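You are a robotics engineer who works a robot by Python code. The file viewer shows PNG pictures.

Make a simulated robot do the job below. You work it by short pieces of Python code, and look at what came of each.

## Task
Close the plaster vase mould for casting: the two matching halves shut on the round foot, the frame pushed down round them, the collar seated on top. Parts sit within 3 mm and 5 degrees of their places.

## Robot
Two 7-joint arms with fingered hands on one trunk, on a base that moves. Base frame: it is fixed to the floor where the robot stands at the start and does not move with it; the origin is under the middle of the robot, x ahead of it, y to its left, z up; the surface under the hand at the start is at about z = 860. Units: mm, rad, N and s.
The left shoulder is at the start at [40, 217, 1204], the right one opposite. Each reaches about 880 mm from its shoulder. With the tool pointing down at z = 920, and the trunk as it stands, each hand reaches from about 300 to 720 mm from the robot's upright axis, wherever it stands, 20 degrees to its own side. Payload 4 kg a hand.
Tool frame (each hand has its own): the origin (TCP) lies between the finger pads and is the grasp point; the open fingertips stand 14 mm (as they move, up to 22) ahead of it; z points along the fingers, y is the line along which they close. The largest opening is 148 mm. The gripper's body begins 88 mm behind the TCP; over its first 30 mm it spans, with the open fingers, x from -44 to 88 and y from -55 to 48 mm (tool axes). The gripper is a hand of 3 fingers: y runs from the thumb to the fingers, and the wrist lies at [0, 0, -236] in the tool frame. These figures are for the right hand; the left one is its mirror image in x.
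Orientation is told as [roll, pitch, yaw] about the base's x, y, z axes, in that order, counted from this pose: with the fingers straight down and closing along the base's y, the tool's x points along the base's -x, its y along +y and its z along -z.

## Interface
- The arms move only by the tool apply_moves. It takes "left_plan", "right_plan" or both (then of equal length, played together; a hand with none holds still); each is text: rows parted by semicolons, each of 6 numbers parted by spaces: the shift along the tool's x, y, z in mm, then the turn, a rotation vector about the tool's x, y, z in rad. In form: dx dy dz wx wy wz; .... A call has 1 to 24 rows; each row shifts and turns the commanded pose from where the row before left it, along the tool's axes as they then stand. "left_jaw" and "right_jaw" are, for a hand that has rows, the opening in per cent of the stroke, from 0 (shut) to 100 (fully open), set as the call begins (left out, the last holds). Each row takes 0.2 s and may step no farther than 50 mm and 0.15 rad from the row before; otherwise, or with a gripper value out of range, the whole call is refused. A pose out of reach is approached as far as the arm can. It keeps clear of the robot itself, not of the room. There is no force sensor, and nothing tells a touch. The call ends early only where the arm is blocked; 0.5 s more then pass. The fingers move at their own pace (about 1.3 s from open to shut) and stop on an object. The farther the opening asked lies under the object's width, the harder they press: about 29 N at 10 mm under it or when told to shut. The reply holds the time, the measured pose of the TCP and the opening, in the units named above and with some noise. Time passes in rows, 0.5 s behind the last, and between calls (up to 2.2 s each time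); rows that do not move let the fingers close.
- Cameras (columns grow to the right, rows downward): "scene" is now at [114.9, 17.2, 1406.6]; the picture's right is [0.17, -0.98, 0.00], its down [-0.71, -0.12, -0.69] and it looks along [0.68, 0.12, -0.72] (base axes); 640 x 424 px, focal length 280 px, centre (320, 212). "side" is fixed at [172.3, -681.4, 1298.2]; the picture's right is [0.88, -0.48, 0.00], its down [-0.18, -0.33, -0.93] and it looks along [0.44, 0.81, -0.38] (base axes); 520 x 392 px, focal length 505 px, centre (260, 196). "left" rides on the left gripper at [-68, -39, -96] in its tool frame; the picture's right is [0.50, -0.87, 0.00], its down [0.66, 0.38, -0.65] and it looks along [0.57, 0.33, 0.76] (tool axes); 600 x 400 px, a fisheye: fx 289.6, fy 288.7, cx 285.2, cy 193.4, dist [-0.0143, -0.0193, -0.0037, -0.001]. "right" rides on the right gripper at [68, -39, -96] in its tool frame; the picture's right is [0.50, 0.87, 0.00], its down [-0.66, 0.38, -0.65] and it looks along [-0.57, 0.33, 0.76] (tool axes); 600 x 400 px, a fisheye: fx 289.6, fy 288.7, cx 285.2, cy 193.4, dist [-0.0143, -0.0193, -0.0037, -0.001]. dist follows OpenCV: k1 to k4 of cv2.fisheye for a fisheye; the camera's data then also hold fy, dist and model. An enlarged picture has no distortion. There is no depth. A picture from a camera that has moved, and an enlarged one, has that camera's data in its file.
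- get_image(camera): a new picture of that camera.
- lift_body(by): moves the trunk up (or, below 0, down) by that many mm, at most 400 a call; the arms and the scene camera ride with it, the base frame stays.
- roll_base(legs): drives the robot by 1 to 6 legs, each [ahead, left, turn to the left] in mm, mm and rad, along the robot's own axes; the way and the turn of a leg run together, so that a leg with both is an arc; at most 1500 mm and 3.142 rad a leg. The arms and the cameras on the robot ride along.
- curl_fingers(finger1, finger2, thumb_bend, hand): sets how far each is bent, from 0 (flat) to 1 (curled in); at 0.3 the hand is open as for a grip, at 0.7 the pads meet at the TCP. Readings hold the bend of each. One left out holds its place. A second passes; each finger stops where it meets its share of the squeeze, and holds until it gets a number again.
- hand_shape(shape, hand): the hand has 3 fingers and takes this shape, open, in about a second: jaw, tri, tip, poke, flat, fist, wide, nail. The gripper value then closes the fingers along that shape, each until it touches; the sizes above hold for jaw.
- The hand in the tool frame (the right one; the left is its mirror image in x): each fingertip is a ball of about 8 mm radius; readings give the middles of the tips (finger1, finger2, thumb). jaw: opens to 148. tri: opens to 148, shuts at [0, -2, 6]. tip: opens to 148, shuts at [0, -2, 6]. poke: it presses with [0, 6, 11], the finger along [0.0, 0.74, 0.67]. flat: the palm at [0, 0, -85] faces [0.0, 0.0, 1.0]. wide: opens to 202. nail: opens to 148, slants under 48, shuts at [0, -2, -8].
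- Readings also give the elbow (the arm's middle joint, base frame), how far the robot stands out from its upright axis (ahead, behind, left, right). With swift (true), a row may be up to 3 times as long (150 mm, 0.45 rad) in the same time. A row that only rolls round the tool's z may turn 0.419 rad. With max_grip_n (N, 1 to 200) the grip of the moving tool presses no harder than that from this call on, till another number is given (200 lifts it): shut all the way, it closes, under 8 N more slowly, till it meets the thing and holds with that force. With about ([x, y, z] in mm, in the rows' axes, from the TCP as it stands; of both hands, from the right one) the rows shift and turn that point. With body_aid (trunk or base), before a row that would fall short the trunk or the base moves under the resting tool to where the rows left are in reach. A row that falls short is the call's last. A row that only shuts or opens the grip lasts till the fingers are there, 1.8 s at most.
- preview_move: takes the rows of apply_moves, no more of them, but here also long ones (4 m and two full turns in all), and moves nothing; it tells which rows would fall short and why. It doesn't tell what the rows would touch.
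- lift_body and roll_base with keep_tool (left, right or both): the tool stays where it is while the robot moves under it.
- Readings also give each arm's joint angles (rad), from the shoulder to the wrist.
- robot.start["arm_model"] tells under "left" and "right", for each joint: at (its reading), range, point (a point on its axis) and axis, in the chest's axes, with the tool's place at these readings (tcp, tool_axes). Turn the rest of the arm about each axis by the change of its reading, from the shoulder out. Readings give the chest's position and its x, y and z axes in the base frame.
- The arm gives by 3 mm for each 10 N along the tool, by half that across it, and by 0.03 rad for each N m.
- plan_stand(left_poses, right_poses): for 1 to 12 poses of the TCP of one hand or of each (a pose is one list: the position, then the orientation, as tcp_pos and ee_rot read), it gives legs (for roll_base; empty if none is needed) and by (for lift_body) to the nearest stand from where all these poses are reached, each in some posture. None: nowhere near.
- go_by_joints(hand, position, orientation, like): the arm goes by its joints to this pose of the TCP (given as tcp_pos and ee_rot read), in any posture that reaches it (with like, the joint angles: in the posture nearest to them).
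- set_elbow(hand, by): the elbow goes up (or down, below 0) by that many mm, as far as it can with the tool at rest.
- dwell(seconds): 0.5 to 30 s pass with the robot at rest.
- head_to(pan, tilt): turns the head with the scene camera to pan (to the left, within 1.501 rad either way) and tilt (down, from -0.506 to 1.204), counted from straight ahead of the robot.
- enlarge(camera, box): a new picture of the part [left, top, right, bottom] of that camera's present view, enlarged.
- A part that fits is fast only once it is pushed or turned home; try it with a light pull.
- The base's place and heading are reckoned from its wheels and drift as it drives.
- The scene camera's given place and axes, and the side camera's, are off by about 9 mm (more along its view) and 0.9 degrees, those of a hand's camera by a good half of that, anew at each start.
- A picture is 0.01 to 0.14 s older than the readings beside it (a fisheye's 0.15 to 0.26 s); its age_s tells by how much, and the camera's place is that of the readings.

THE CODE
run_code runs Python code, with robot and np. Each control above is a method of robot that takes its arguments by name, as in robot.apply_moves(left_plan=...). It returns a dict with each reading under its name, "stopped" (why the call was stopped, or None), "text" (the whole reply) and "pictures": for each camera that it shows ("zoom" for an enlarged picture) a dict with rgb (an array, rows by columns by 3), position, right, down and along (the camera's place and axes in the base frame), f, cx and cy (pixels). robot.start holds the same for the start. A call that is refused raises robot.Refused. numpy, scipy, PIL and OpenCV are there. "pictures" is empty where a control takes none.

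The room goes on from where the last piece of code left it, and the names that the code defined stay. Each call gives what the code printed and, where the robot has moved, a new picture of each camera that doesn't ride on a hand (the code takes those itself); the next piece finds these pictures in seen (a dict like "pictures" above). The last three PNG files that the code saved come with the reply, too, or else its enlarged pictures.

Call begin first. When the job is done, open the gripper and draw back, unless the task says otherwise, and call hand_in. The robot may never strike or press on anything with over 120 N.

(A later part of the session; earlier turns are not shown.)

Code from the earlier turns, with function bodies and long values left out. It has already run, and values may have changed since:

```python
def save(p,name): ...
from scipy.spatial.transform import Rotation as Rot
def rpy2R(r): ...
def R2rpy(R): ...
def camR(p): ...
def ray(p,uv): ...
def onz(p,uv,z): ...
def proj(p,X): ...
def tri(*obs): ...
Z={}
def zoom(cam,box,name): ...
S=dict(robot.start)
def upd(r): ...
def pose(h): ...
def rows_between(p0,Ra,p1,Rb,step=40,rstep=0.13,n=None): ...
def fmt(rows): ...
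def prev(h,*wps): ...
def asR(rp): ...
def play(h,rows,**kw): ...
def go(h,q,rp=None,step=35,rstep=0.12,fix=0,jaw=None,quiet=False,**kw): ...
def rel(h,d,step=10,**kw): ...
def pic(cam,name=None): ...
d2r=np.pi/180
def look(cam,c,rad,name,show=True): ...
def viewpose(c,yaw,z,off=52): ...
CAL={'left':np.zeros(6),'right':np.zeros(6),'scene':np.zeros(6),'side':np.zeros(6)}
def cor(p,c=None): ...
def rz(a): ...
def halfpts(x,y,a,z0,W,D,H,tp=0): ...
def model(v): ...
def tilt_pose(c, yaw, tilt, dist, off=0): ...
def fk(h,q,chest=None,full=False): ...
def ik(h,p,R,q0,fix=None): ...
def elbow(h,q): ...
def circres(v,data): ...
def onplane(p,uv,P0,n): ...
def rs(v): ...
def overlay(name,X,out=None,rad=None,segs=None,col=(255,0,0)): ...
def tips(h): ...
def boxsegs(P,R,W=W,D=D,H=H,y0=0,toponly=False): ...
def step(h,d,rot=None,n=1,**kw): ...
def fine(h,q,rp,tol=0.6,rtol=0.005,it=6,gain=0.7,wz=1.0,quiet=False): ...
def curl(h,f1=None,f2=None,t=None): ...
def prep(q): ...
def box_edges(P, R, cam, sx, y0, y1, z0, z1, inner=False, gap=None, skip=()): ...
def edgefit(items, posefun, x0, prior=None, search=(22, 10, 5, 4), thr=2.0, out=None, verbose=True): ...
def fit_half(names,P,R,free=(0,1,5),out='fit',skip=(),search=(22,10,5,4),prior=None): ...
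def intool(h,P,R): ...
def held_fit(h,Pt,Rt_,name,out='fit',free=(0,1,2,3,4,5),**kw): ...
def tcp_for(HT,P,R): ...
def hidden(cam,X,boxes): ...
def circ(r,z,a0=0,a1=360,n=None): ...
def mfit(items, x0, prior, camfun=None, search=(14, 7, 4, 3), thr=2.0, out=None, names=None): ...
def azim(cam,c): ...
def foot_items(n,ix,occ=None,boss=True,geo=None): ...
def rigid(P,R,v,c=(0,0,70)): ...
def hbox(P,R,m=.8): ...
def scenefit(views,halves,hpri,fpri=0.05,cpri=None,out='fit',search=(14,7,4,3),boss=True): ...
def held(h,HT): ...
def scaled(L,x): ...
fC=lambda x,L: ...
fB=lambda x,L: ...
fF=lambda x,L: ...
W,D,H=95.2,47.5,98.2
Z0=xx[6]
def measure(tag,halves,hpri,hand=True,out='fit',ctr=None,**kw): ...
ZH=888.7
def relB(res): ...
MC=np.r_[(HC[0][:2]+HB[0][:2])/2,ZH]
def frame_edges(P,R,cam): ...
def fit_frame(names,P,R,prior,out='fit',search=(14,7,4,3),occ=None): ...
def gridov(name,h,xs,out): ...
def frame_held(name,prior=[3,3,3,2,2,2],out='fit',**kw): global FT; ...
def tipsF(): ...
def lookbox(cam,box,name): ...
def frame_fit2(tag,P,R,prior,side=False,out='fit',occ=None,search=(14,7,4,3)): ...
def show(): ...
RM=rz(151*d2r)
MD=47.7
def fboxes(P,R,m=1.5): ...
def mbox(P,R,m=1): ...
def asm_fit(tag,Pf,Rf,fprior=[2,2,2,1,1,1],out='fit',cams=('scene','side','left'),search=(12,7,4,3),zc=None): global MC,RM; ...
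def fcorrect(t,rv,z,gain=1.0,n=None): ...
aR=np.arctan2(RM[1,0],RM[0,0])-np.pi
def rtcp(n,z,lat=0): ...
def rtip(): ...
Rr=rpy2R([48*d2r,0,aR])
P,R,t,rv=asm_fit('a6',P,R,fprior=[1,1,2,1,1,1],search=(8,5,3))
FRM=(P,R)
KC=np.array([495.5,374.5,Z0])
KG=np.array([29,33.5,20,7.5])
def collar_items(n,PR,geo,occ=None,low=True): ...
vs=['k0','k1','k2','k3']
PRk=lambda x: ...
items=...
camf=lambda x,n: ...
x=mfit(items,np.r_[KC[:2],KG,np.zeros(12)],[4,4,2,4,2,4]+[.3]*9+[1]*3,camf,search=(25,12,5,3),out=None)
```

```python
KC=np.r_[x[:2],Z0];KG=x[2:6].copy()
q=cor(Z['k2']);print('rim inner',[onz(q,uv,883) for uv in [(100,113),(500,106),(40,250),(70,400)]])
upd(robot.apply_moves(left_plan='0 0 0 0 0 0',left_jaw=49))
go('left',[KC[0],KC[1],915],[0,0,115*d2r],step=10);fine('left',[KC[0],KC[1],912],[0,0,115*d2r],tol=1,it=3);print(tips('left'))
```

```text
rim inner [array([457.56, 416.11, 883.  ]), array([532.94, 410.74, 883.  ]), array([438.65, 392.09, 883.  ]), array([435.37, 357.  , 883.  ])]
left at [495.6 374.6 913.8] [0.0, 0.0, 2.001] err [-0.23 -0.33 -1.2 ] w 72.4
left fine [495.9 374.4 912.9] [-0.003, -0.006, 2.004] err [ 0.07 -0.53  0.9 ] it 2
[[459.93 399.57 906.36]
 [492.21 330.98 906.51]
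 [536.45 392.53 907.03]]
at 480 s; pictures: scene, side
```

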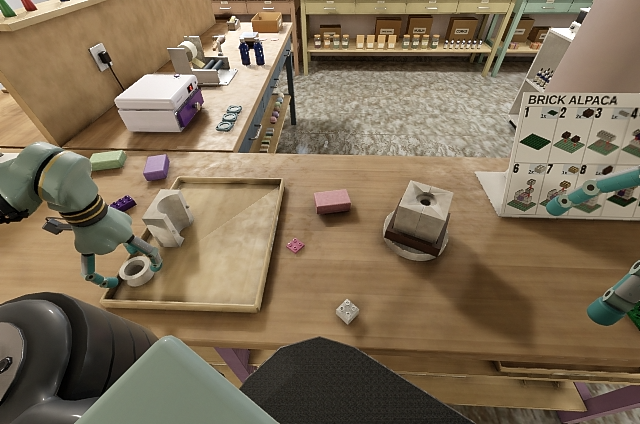

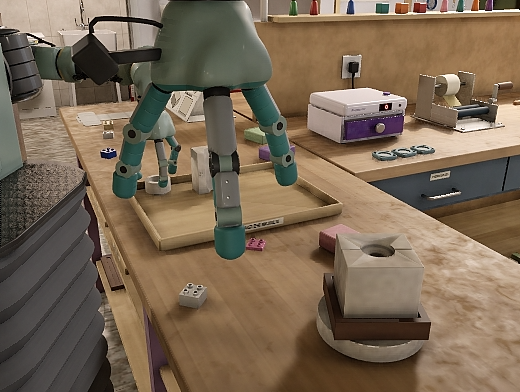

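```python
go('left',[KC[0],KC[1],896.5],[0,0,115*d2r],step=6);fine('left',[KC[0],KC[1],896.5],[0,0,115*d2r],tol=1,it=3)
upd(robot.apply_moves(left_plan='0 0 0 0 0 0',left_jaw=0,max_grip_n=6));show()
for i in range(2): upd(robot.dwell(seconds=0.5));show()
KT=intool('left',KC,np.eye(3))
def collar_fit(tag,P,R,prior=[3,3,3,3,3,.01],out='fit'):
    look('left',P+R@[0,0,22],42,'k'+tag,show=False);n='k'+tag
    PR=lambda x:(P,R) if x is None else rigid(P,R,x[:6],(0,0,22))
    x=mfit(collar_items(n,PR,lambda x:KG),np.zeros(6),prior,search=(25,12,5,3),out=out);P2,R2=PR(x)
    print('collar',P2,'axis',R2[:,2].round(3)*57.3,'tool',intool('left',P2,R2)[0]);return P2,R2
P,R=collar_fit('a',*held('left',KT),out=None);KT=intool('left',P,R)
rel('left',[0,0,15],step=4);upd(robot.dwell(seconds=0.7));show()
P,R=collar_fit('b',*held('left',KT));KT=intool('left',P,R)
```

```text
left at [496.6 374.1 895. ] [-0.006, 0.005, 2.002] err [ 0.77 -0.83 -1.5 ] w 72.4
left fine [497.2 374.8 896.4] [-0.008, -0.004, 2.004] err [ 1.37 -0.13 -0.1 ] it 2
    [0.56, 0.56, 0.56] [[-29.8, 16.4, 6.6], [28.5, 17.0, 6.4], [-0.3, -34.3, 5.8]] gap 58.3 51.8
    [0.56, 0.56, 0.56] [[-29.8, 16.4, 6.6], [28.5, 17.0, 6.4], [-0.3, -34.3, 5.8]] gap 58.3 51.8
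    [0.56, 0.56, 0.56] [[-29.8, 16.4, 6.6], [28.5, 17.0, 6.4], [-0.3, -34.3, 5.8]] gap 58.3 51.8
n 54 med 0.19 inl 0.98
collar [495.25 374.64 867.44] axis [ 0.06  0.11 57.3 ] tool [-0.6   2.16 28.85]
left moved [-2.4 -0.7 16. ] asked [ 0.  0. 15.] at [494.9 374.1 912.3] [-0.007, -0.003, 2.001]
    [0.56, 0.56, 0.56] [[-29.8, 16.4, 6.6], [28.5, 17.0, 6.4], [-0.3, -34.3, 5.8]] gap 58.3 51.8
n 55 med 0.19 inl 0.98
collar [495.05 375.16 882.51] axis [ 0.23  0.23 57.3 ] tool [-0.72 -0.36 29.69]
at 486 s; pictures: scene, side, fit.png
```

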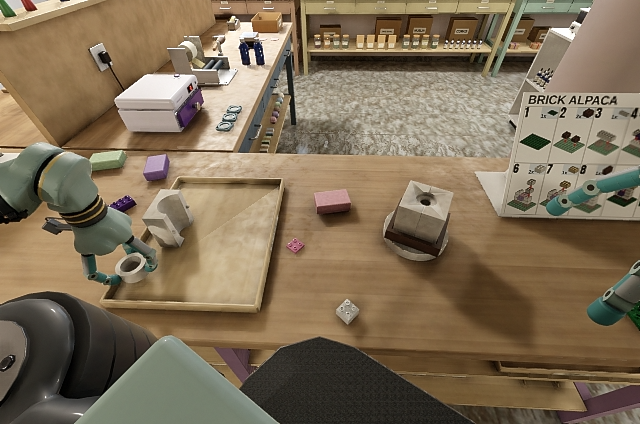

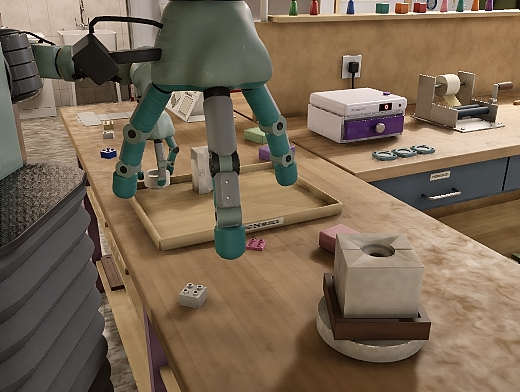

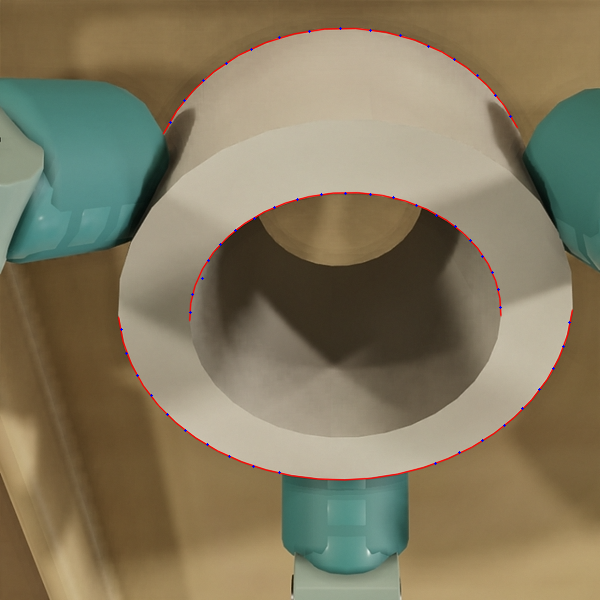

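```python
go('left',[495,370,1040],[0,0,115*d2r],step=15);go('left',[560,150,1065],[0,0,135*d2r],step=25);go('left',[600,-120,1065],[0,0,165*d2r],step=25)
Rk=rpy2R([0,0,165*d2r]);ZT=ZH+H
p=np.r_[MC[:2],ZT+12]-Rk@KT[0];go('left',[p[0],p[1],1062],Rk,step=22);go('left',p,Rk,step=7);upd(robot.dwell(seconds=0.5));show()
def top_fit(tag,Pk,Rk_,kprior=[2,2,2,1.5,1.5,.01],out='fit',search=(12,7,4,3),cams=('scene','side','left')):
    vs=[]
    for cam in cams:
        n=cam+tag;vs.append(n);look(cam,np.r_[MC[:2],ZT],{'left':68}.get(cam,85),n,show=False)
    KP=lambda x:(Pk,Rk_) if x is None else rigid(Pk,Rk_,x[:6],(0,0,22));items=[]
    kb=lambda x:[(KP(x)[0],KP(x)[1]@rz(a),[-29,-15,0],[29,15,34]) for a in (0,np.pi/4,np.pi/2,3*np.pi/4)]
    for n in vs:
        cp=cor(Z[n])['position']
        items+=collar_items(n,KP,lambda x:KG)
        items.append((n,box_edges(MC,RM,cp,W/2-.2,-MD+.2,MD-.2,30,H-.2,skip=('z-',)),lambda x,L:MC+L@RM.T,lambda x:kb(x)+fboxes(*FRM)))
    camf=lambda x,n:cor(Z[n],CAL[Z[n]['cam']]+x[6+6*vs.index(n):12+6*vs.index(n)])
    pr=list(kprior)
    for cam in cams: pr+={'scene':[1]*3+[2]*3,'side':[.4]*3+[.6]*3,'left':[.8]*3+[2]*3}[cam]
    x=mfit(items,np.zeros(6+6*len(vs)),pr,camf,out=out,search=search);P,R=KP(x)
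    t=P-MC-[0,0,H];rv=np.cross([0,0,1],R[:,2])/d2r;print('collar vs recess (spigot bottom above mould top)',t,'tilt',rv);return P,R,t,rv
P,R,t,rv=top_fit('A',*held('left',KT));KT=intool('left',P,R);print(KT[0])
```

```text
left at [ 496.   370.4 1039.6] [0.005, 0.002, 2.002] err [ 1.   0.4 -0.4] w 51.8
left at [ 561.7  149.7 1064.4] [-0.006, 0.001, 2.362] err [ 1.7 -0.3 -0.6] w 51.8
left at [ 598.5 -120.  1067.5] [0.003, -0.002, 2.879] err [-1.5  0.   2.5] w 51.8
left at [ 595.7 -251.5 1061.1] [-0.002, 0.002, 2.88] err [ 1.96 -0.45 -0.9 ] w 51.8
left at [ 593.3 -251.2 1026.9] [-0.002, 0.002, 2.88] err [-0.44 -0.15 -1.69] w 51.8
    [0.56, 0.56, 0.56] [[-29.8, 16.4, 6.6], [28.5, 16.1, 6.6], [-0.3, -34.3, 5.8]] gap 58.3 51.8
n 331 med 0.23 inl 0.96
collar vs recess (spigot bottom above mould top) [ 0.    0.32 11.97] tilt [-0.57  0.06  0.  ]
[-0.44 -0.78 28.13]
at 498 s; pictures: scene, side, fit.png
```

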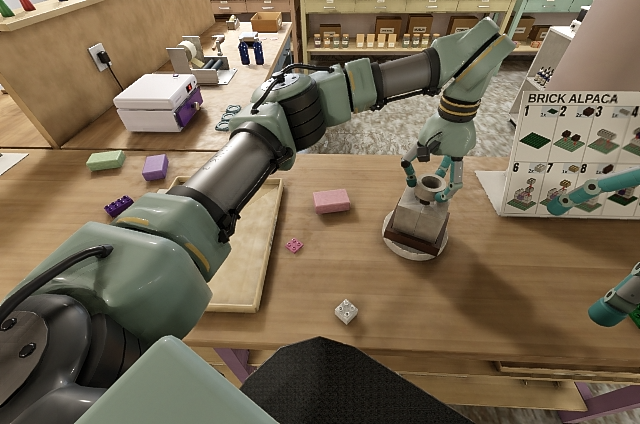

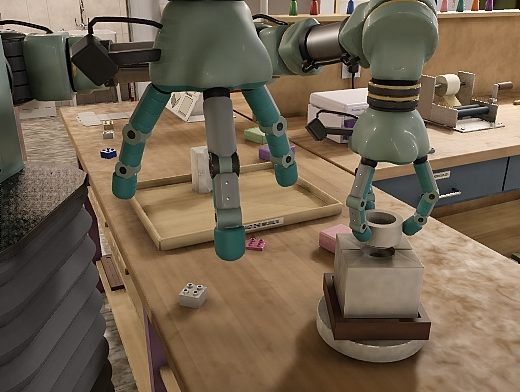

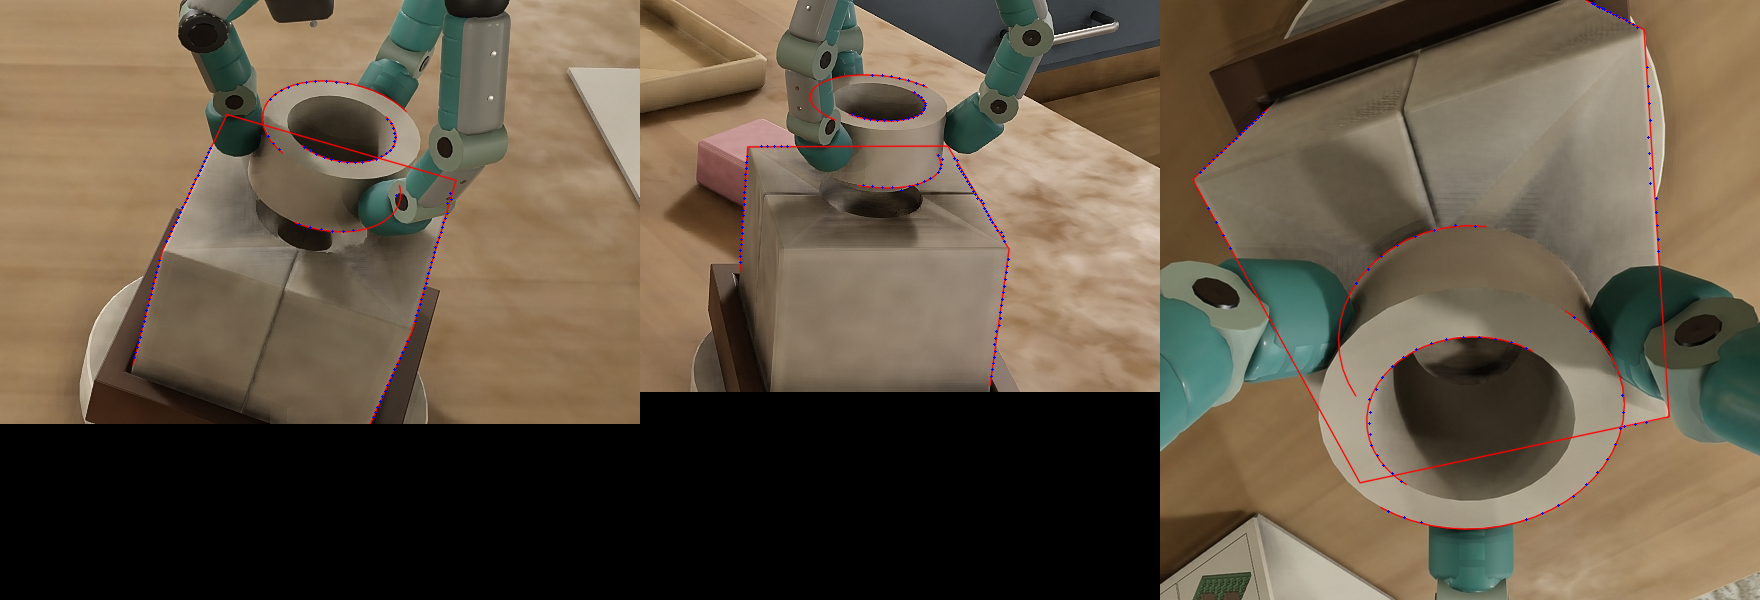

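```python
def noyaw(P,R): return P,Rot.from_rotvec(np.cross([0,0,1],R[:,2])).as_matrix()
P,R=noyaw(P,R);KT=intool('left',P,R)
step('left',[-t[0],-t[1],2.5-t[2]],n=4)
P,R,t,rv=top_fit('B',*held('left',KT),out=None);KT=intool('left',P,R)
for i in range(3):
    if np.hypot(*t[:2])<0.7: break
    step('left',[-t[0]*.8,-t[1]*.8,0]);P,R,t,rv=top_fit('B',*held('left',KT),out=None);KT=intool('left',P,R)
step('left',[-t[0]*.5,-t[1]*.5,-4-t[2]],n=4);show()
P,R,t,rv=top_fit('C',*held('left',KT));print(intool('left',P,R)[0],KT[0])
```

```text
n 349 med 0.19 inl 0.95
collar vs recess (spigot bottom above mould top) [-0.72 -0.    3.07] tilt [-0.47  0.12  0.  ]
n 349 med 0.28 inl 0.93
collar vs recess (spigot bottom above mould top) [-0.41  0.07  2.1 ] tilt [-0.5   0.21  0.  ]
    [0.56, 0.56, 0.56] [[-29.8, 16.4, 6.6], [28.5, 16.1, 6.6], [-0.3, -34.3, 5.8]] gap 58.3 51.8
n 357 med 0.23 inl 0.94
collar vs recess (spigot bottom above mould top) [ 0.24 -0.47 -3.35] tilt [-0.51  0.1   0.  ]
[-0.59 -1.06 28.36] [-1.35 -1.   28.8 ]
at 501 s; pictures: scene, side, fit.png
```

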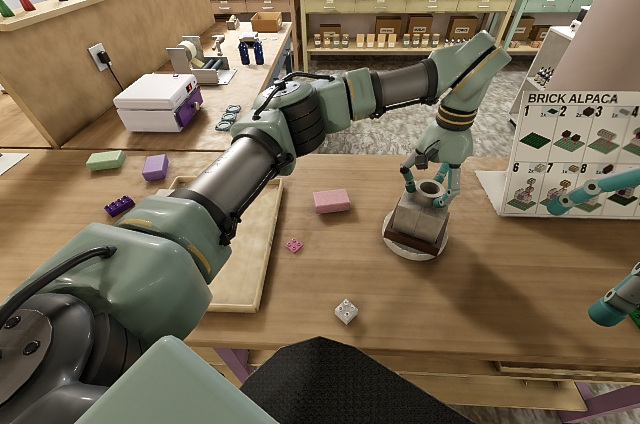

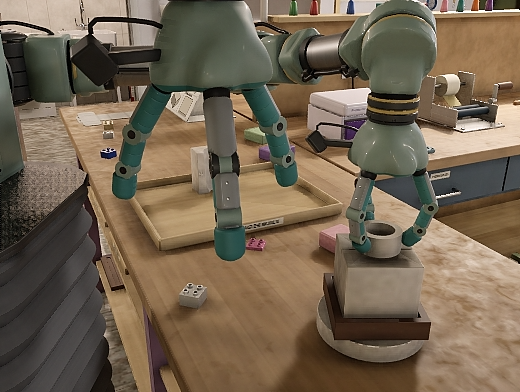

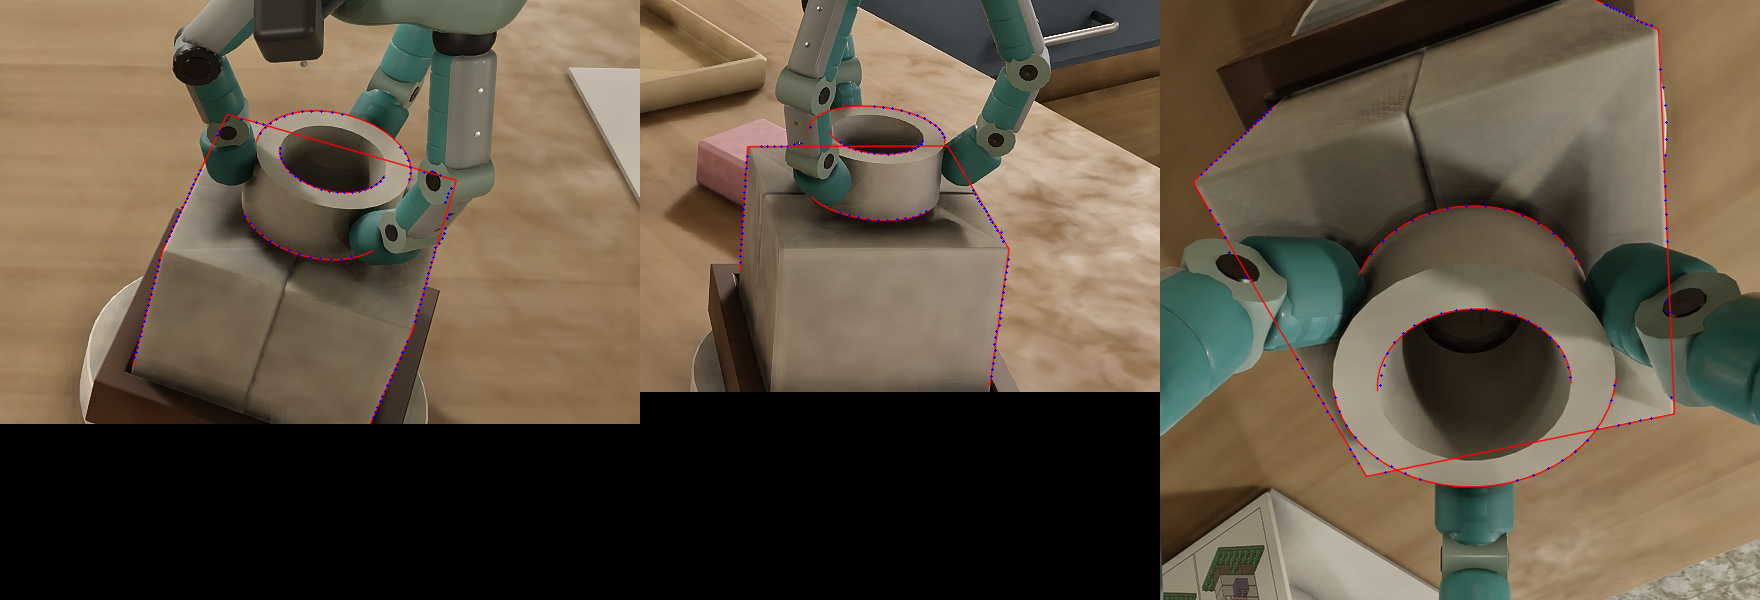

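```python
KT=intool('left',P,R)
step('left',[-0.1,0.3,-4.6],n=4);show()
P,R,t,rv=top_fit('D',*held('left',KT),out=None)
upd(robot.apply_moves(left_plan='0 0 0 0 0 0',left_jaw=60));upd(robot.dwell(seconds=0.5));show()
p,Rl=pose('left');go('left',p+[0,0,60],Rl,step=10);upd(robot.dwell(seconds=0.5))
P,R,t,rv=top_fit('E',P,R)
look('side',np.r_[MC[:2],ZT+5],55,'a')
```

```text
[0.56, 0.56, 0.56] [[-29.8, 16.4, 6.6], [28.5, 16.1, 6.6], [0.0, -32.8, 6.4]] gap 58.3 51.9
n 348 med 0.26 inl 0.96
collar vs recess (spigot bottom above mould top) [ 0.27  0.17 -5.92] tilt [-0.12  0.35  0.  ]
    [0.46, 0.46, 0.46] [[-44.5, 26.6, 6.3], [45.0, 25.7, 5.7], [-0.2, -52.4, 6.3]] gap 89.5 88.2
left at [ 593.3 -250.8 1067.7] [-0.002, 0.002, 2.88] err [0.6 0.5 0.1] w 88.3
n 454 med 0.22 inl 0.98
collar vs recess (spigot bottom above mould top) [ 0.29  0.14 -6.13] tilt [-0.08  0.43  0.  ]
at 506 s; pictures: scene, side, fit.png, a.png
```

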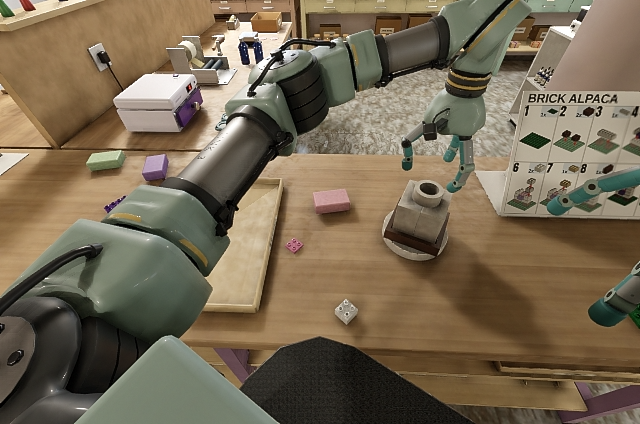

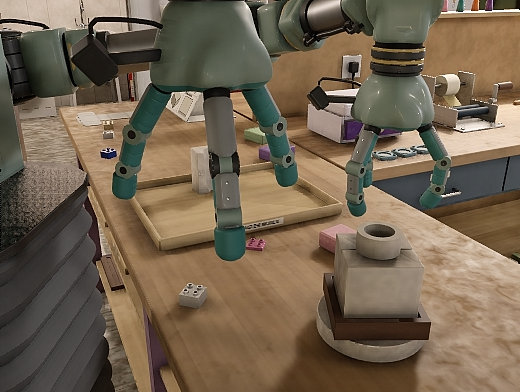

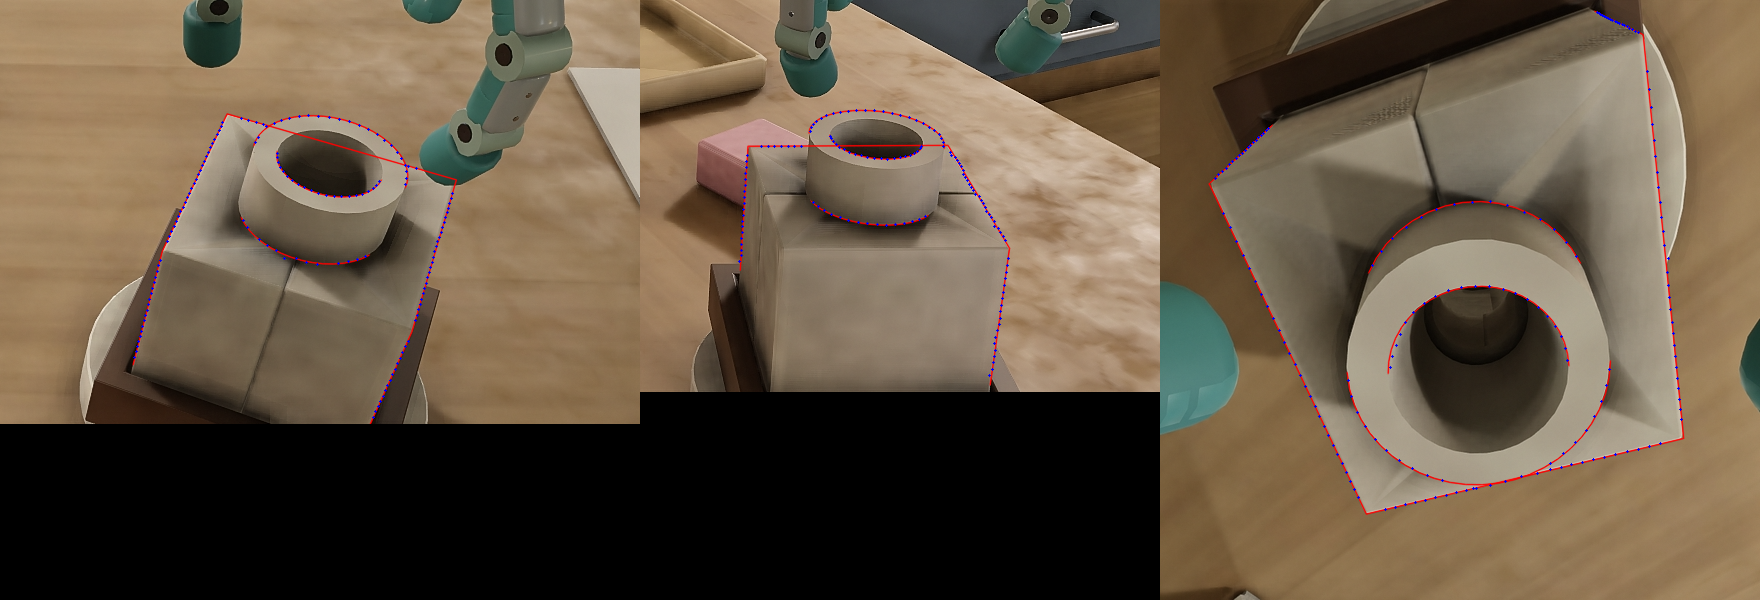

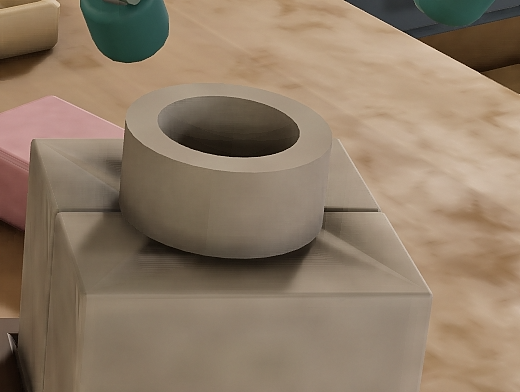

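```python
go('left',[590,-200,1110],[0,0,150*d2r],jaw=100);go('left',[540,150,1120],[0,0,90*d2r]);go('left',[470,430,1120],[0,0,20*d2r])
r=upd(robot.hand_shape(shape='jaw',hand='left'));upd(robot.dwell(seconds=3))
Pf,Rf,t,rv=asm_fit('fin',*FRM,fprior=[1,1,2,1,1,1],cams=('scene','side'),search=(8,5,3),out=None)
P,R,t,rv=top_fit('fin',P,R,cams=('scene','side'),out=None)
look('scene',np.r_[MC[:2],945],115,'a');look('side',np.r_[MC[:2],945],105,'b')
sc=look('scene',[610,335,915],110,'c')
print('odd half at start',[P_ for P_ in ([564.8+9,367.3-4],[660+9,363.7-4])])
overlay('c',np.array([onz(cor(Z['f5']),(13,520),Z0+98),onz(cor(Z['h0']),(541,101),Z0+98),onz(cor(Z['h0']),(381,121),Z0+98)]))
```

```text
left at [ 590.4 -200.2 1108.4] [0.0, 0.002, 2.621] err [ 0.4 -0.2 -1.6] w 147.5
left at [ 540.7  151.3 1121.7] [0.008, 0.004, 1.566] err [0.7 1.3 1.7] w 147.9
left at [ 471.   429.6 1121.6] [0.004, 0.0, 0.354] err [ 1.  -0.4  1.6] w 147.9
n 521 med 0.19 inl 0.97
foot [ 593.21 -250.1 ] mould [ 593.09 -250.6   888.7 ] 151.27
frame vs mould [-0.2   0.64 -0.55] rot [ 0.09 -0.22 -0.1 ]
n 286 med 0.19 inl 0.99
collar vs recess (spigot bottom above mould top) [ 0.29  0.28 -6.06] tilt [ 0.05  0.58 -0.  ]
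odd half at start [[573.8, 363.3], [669, 359.7]]
at 519 s; pictures: scene, side, a.png, b.png, c.png
```

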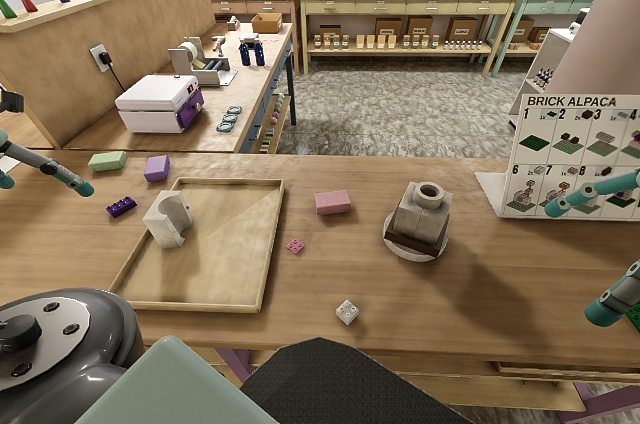

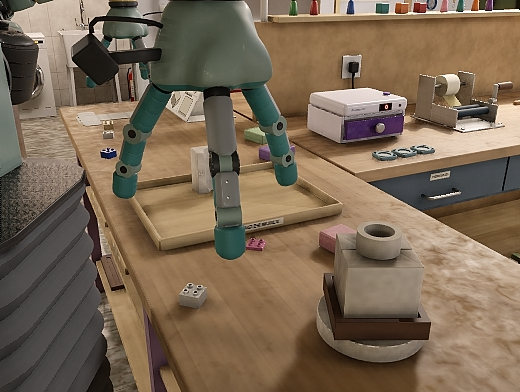

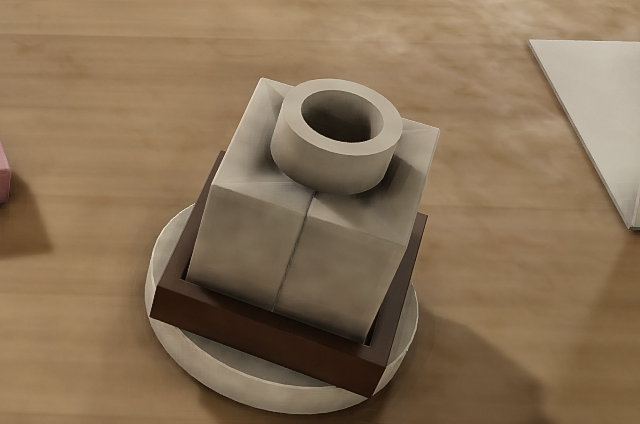

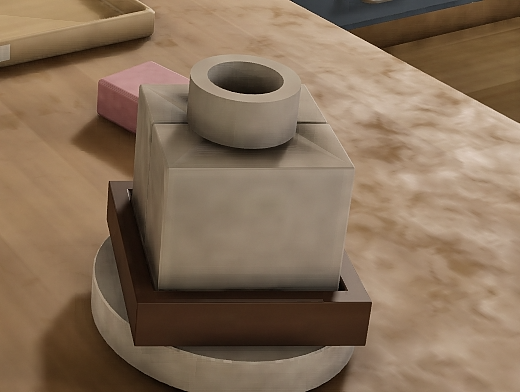

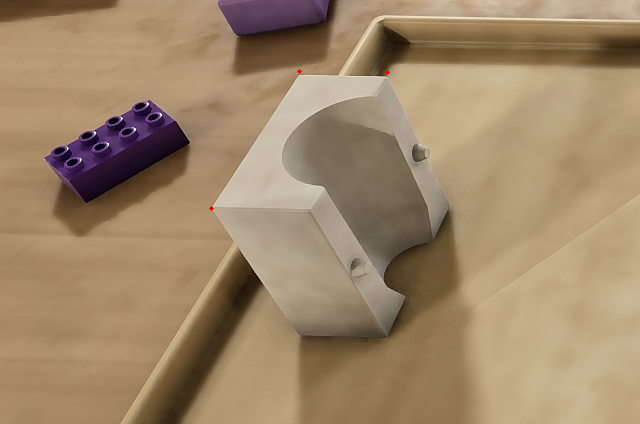

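Request:
hand_in()

```text
Handed in.
```

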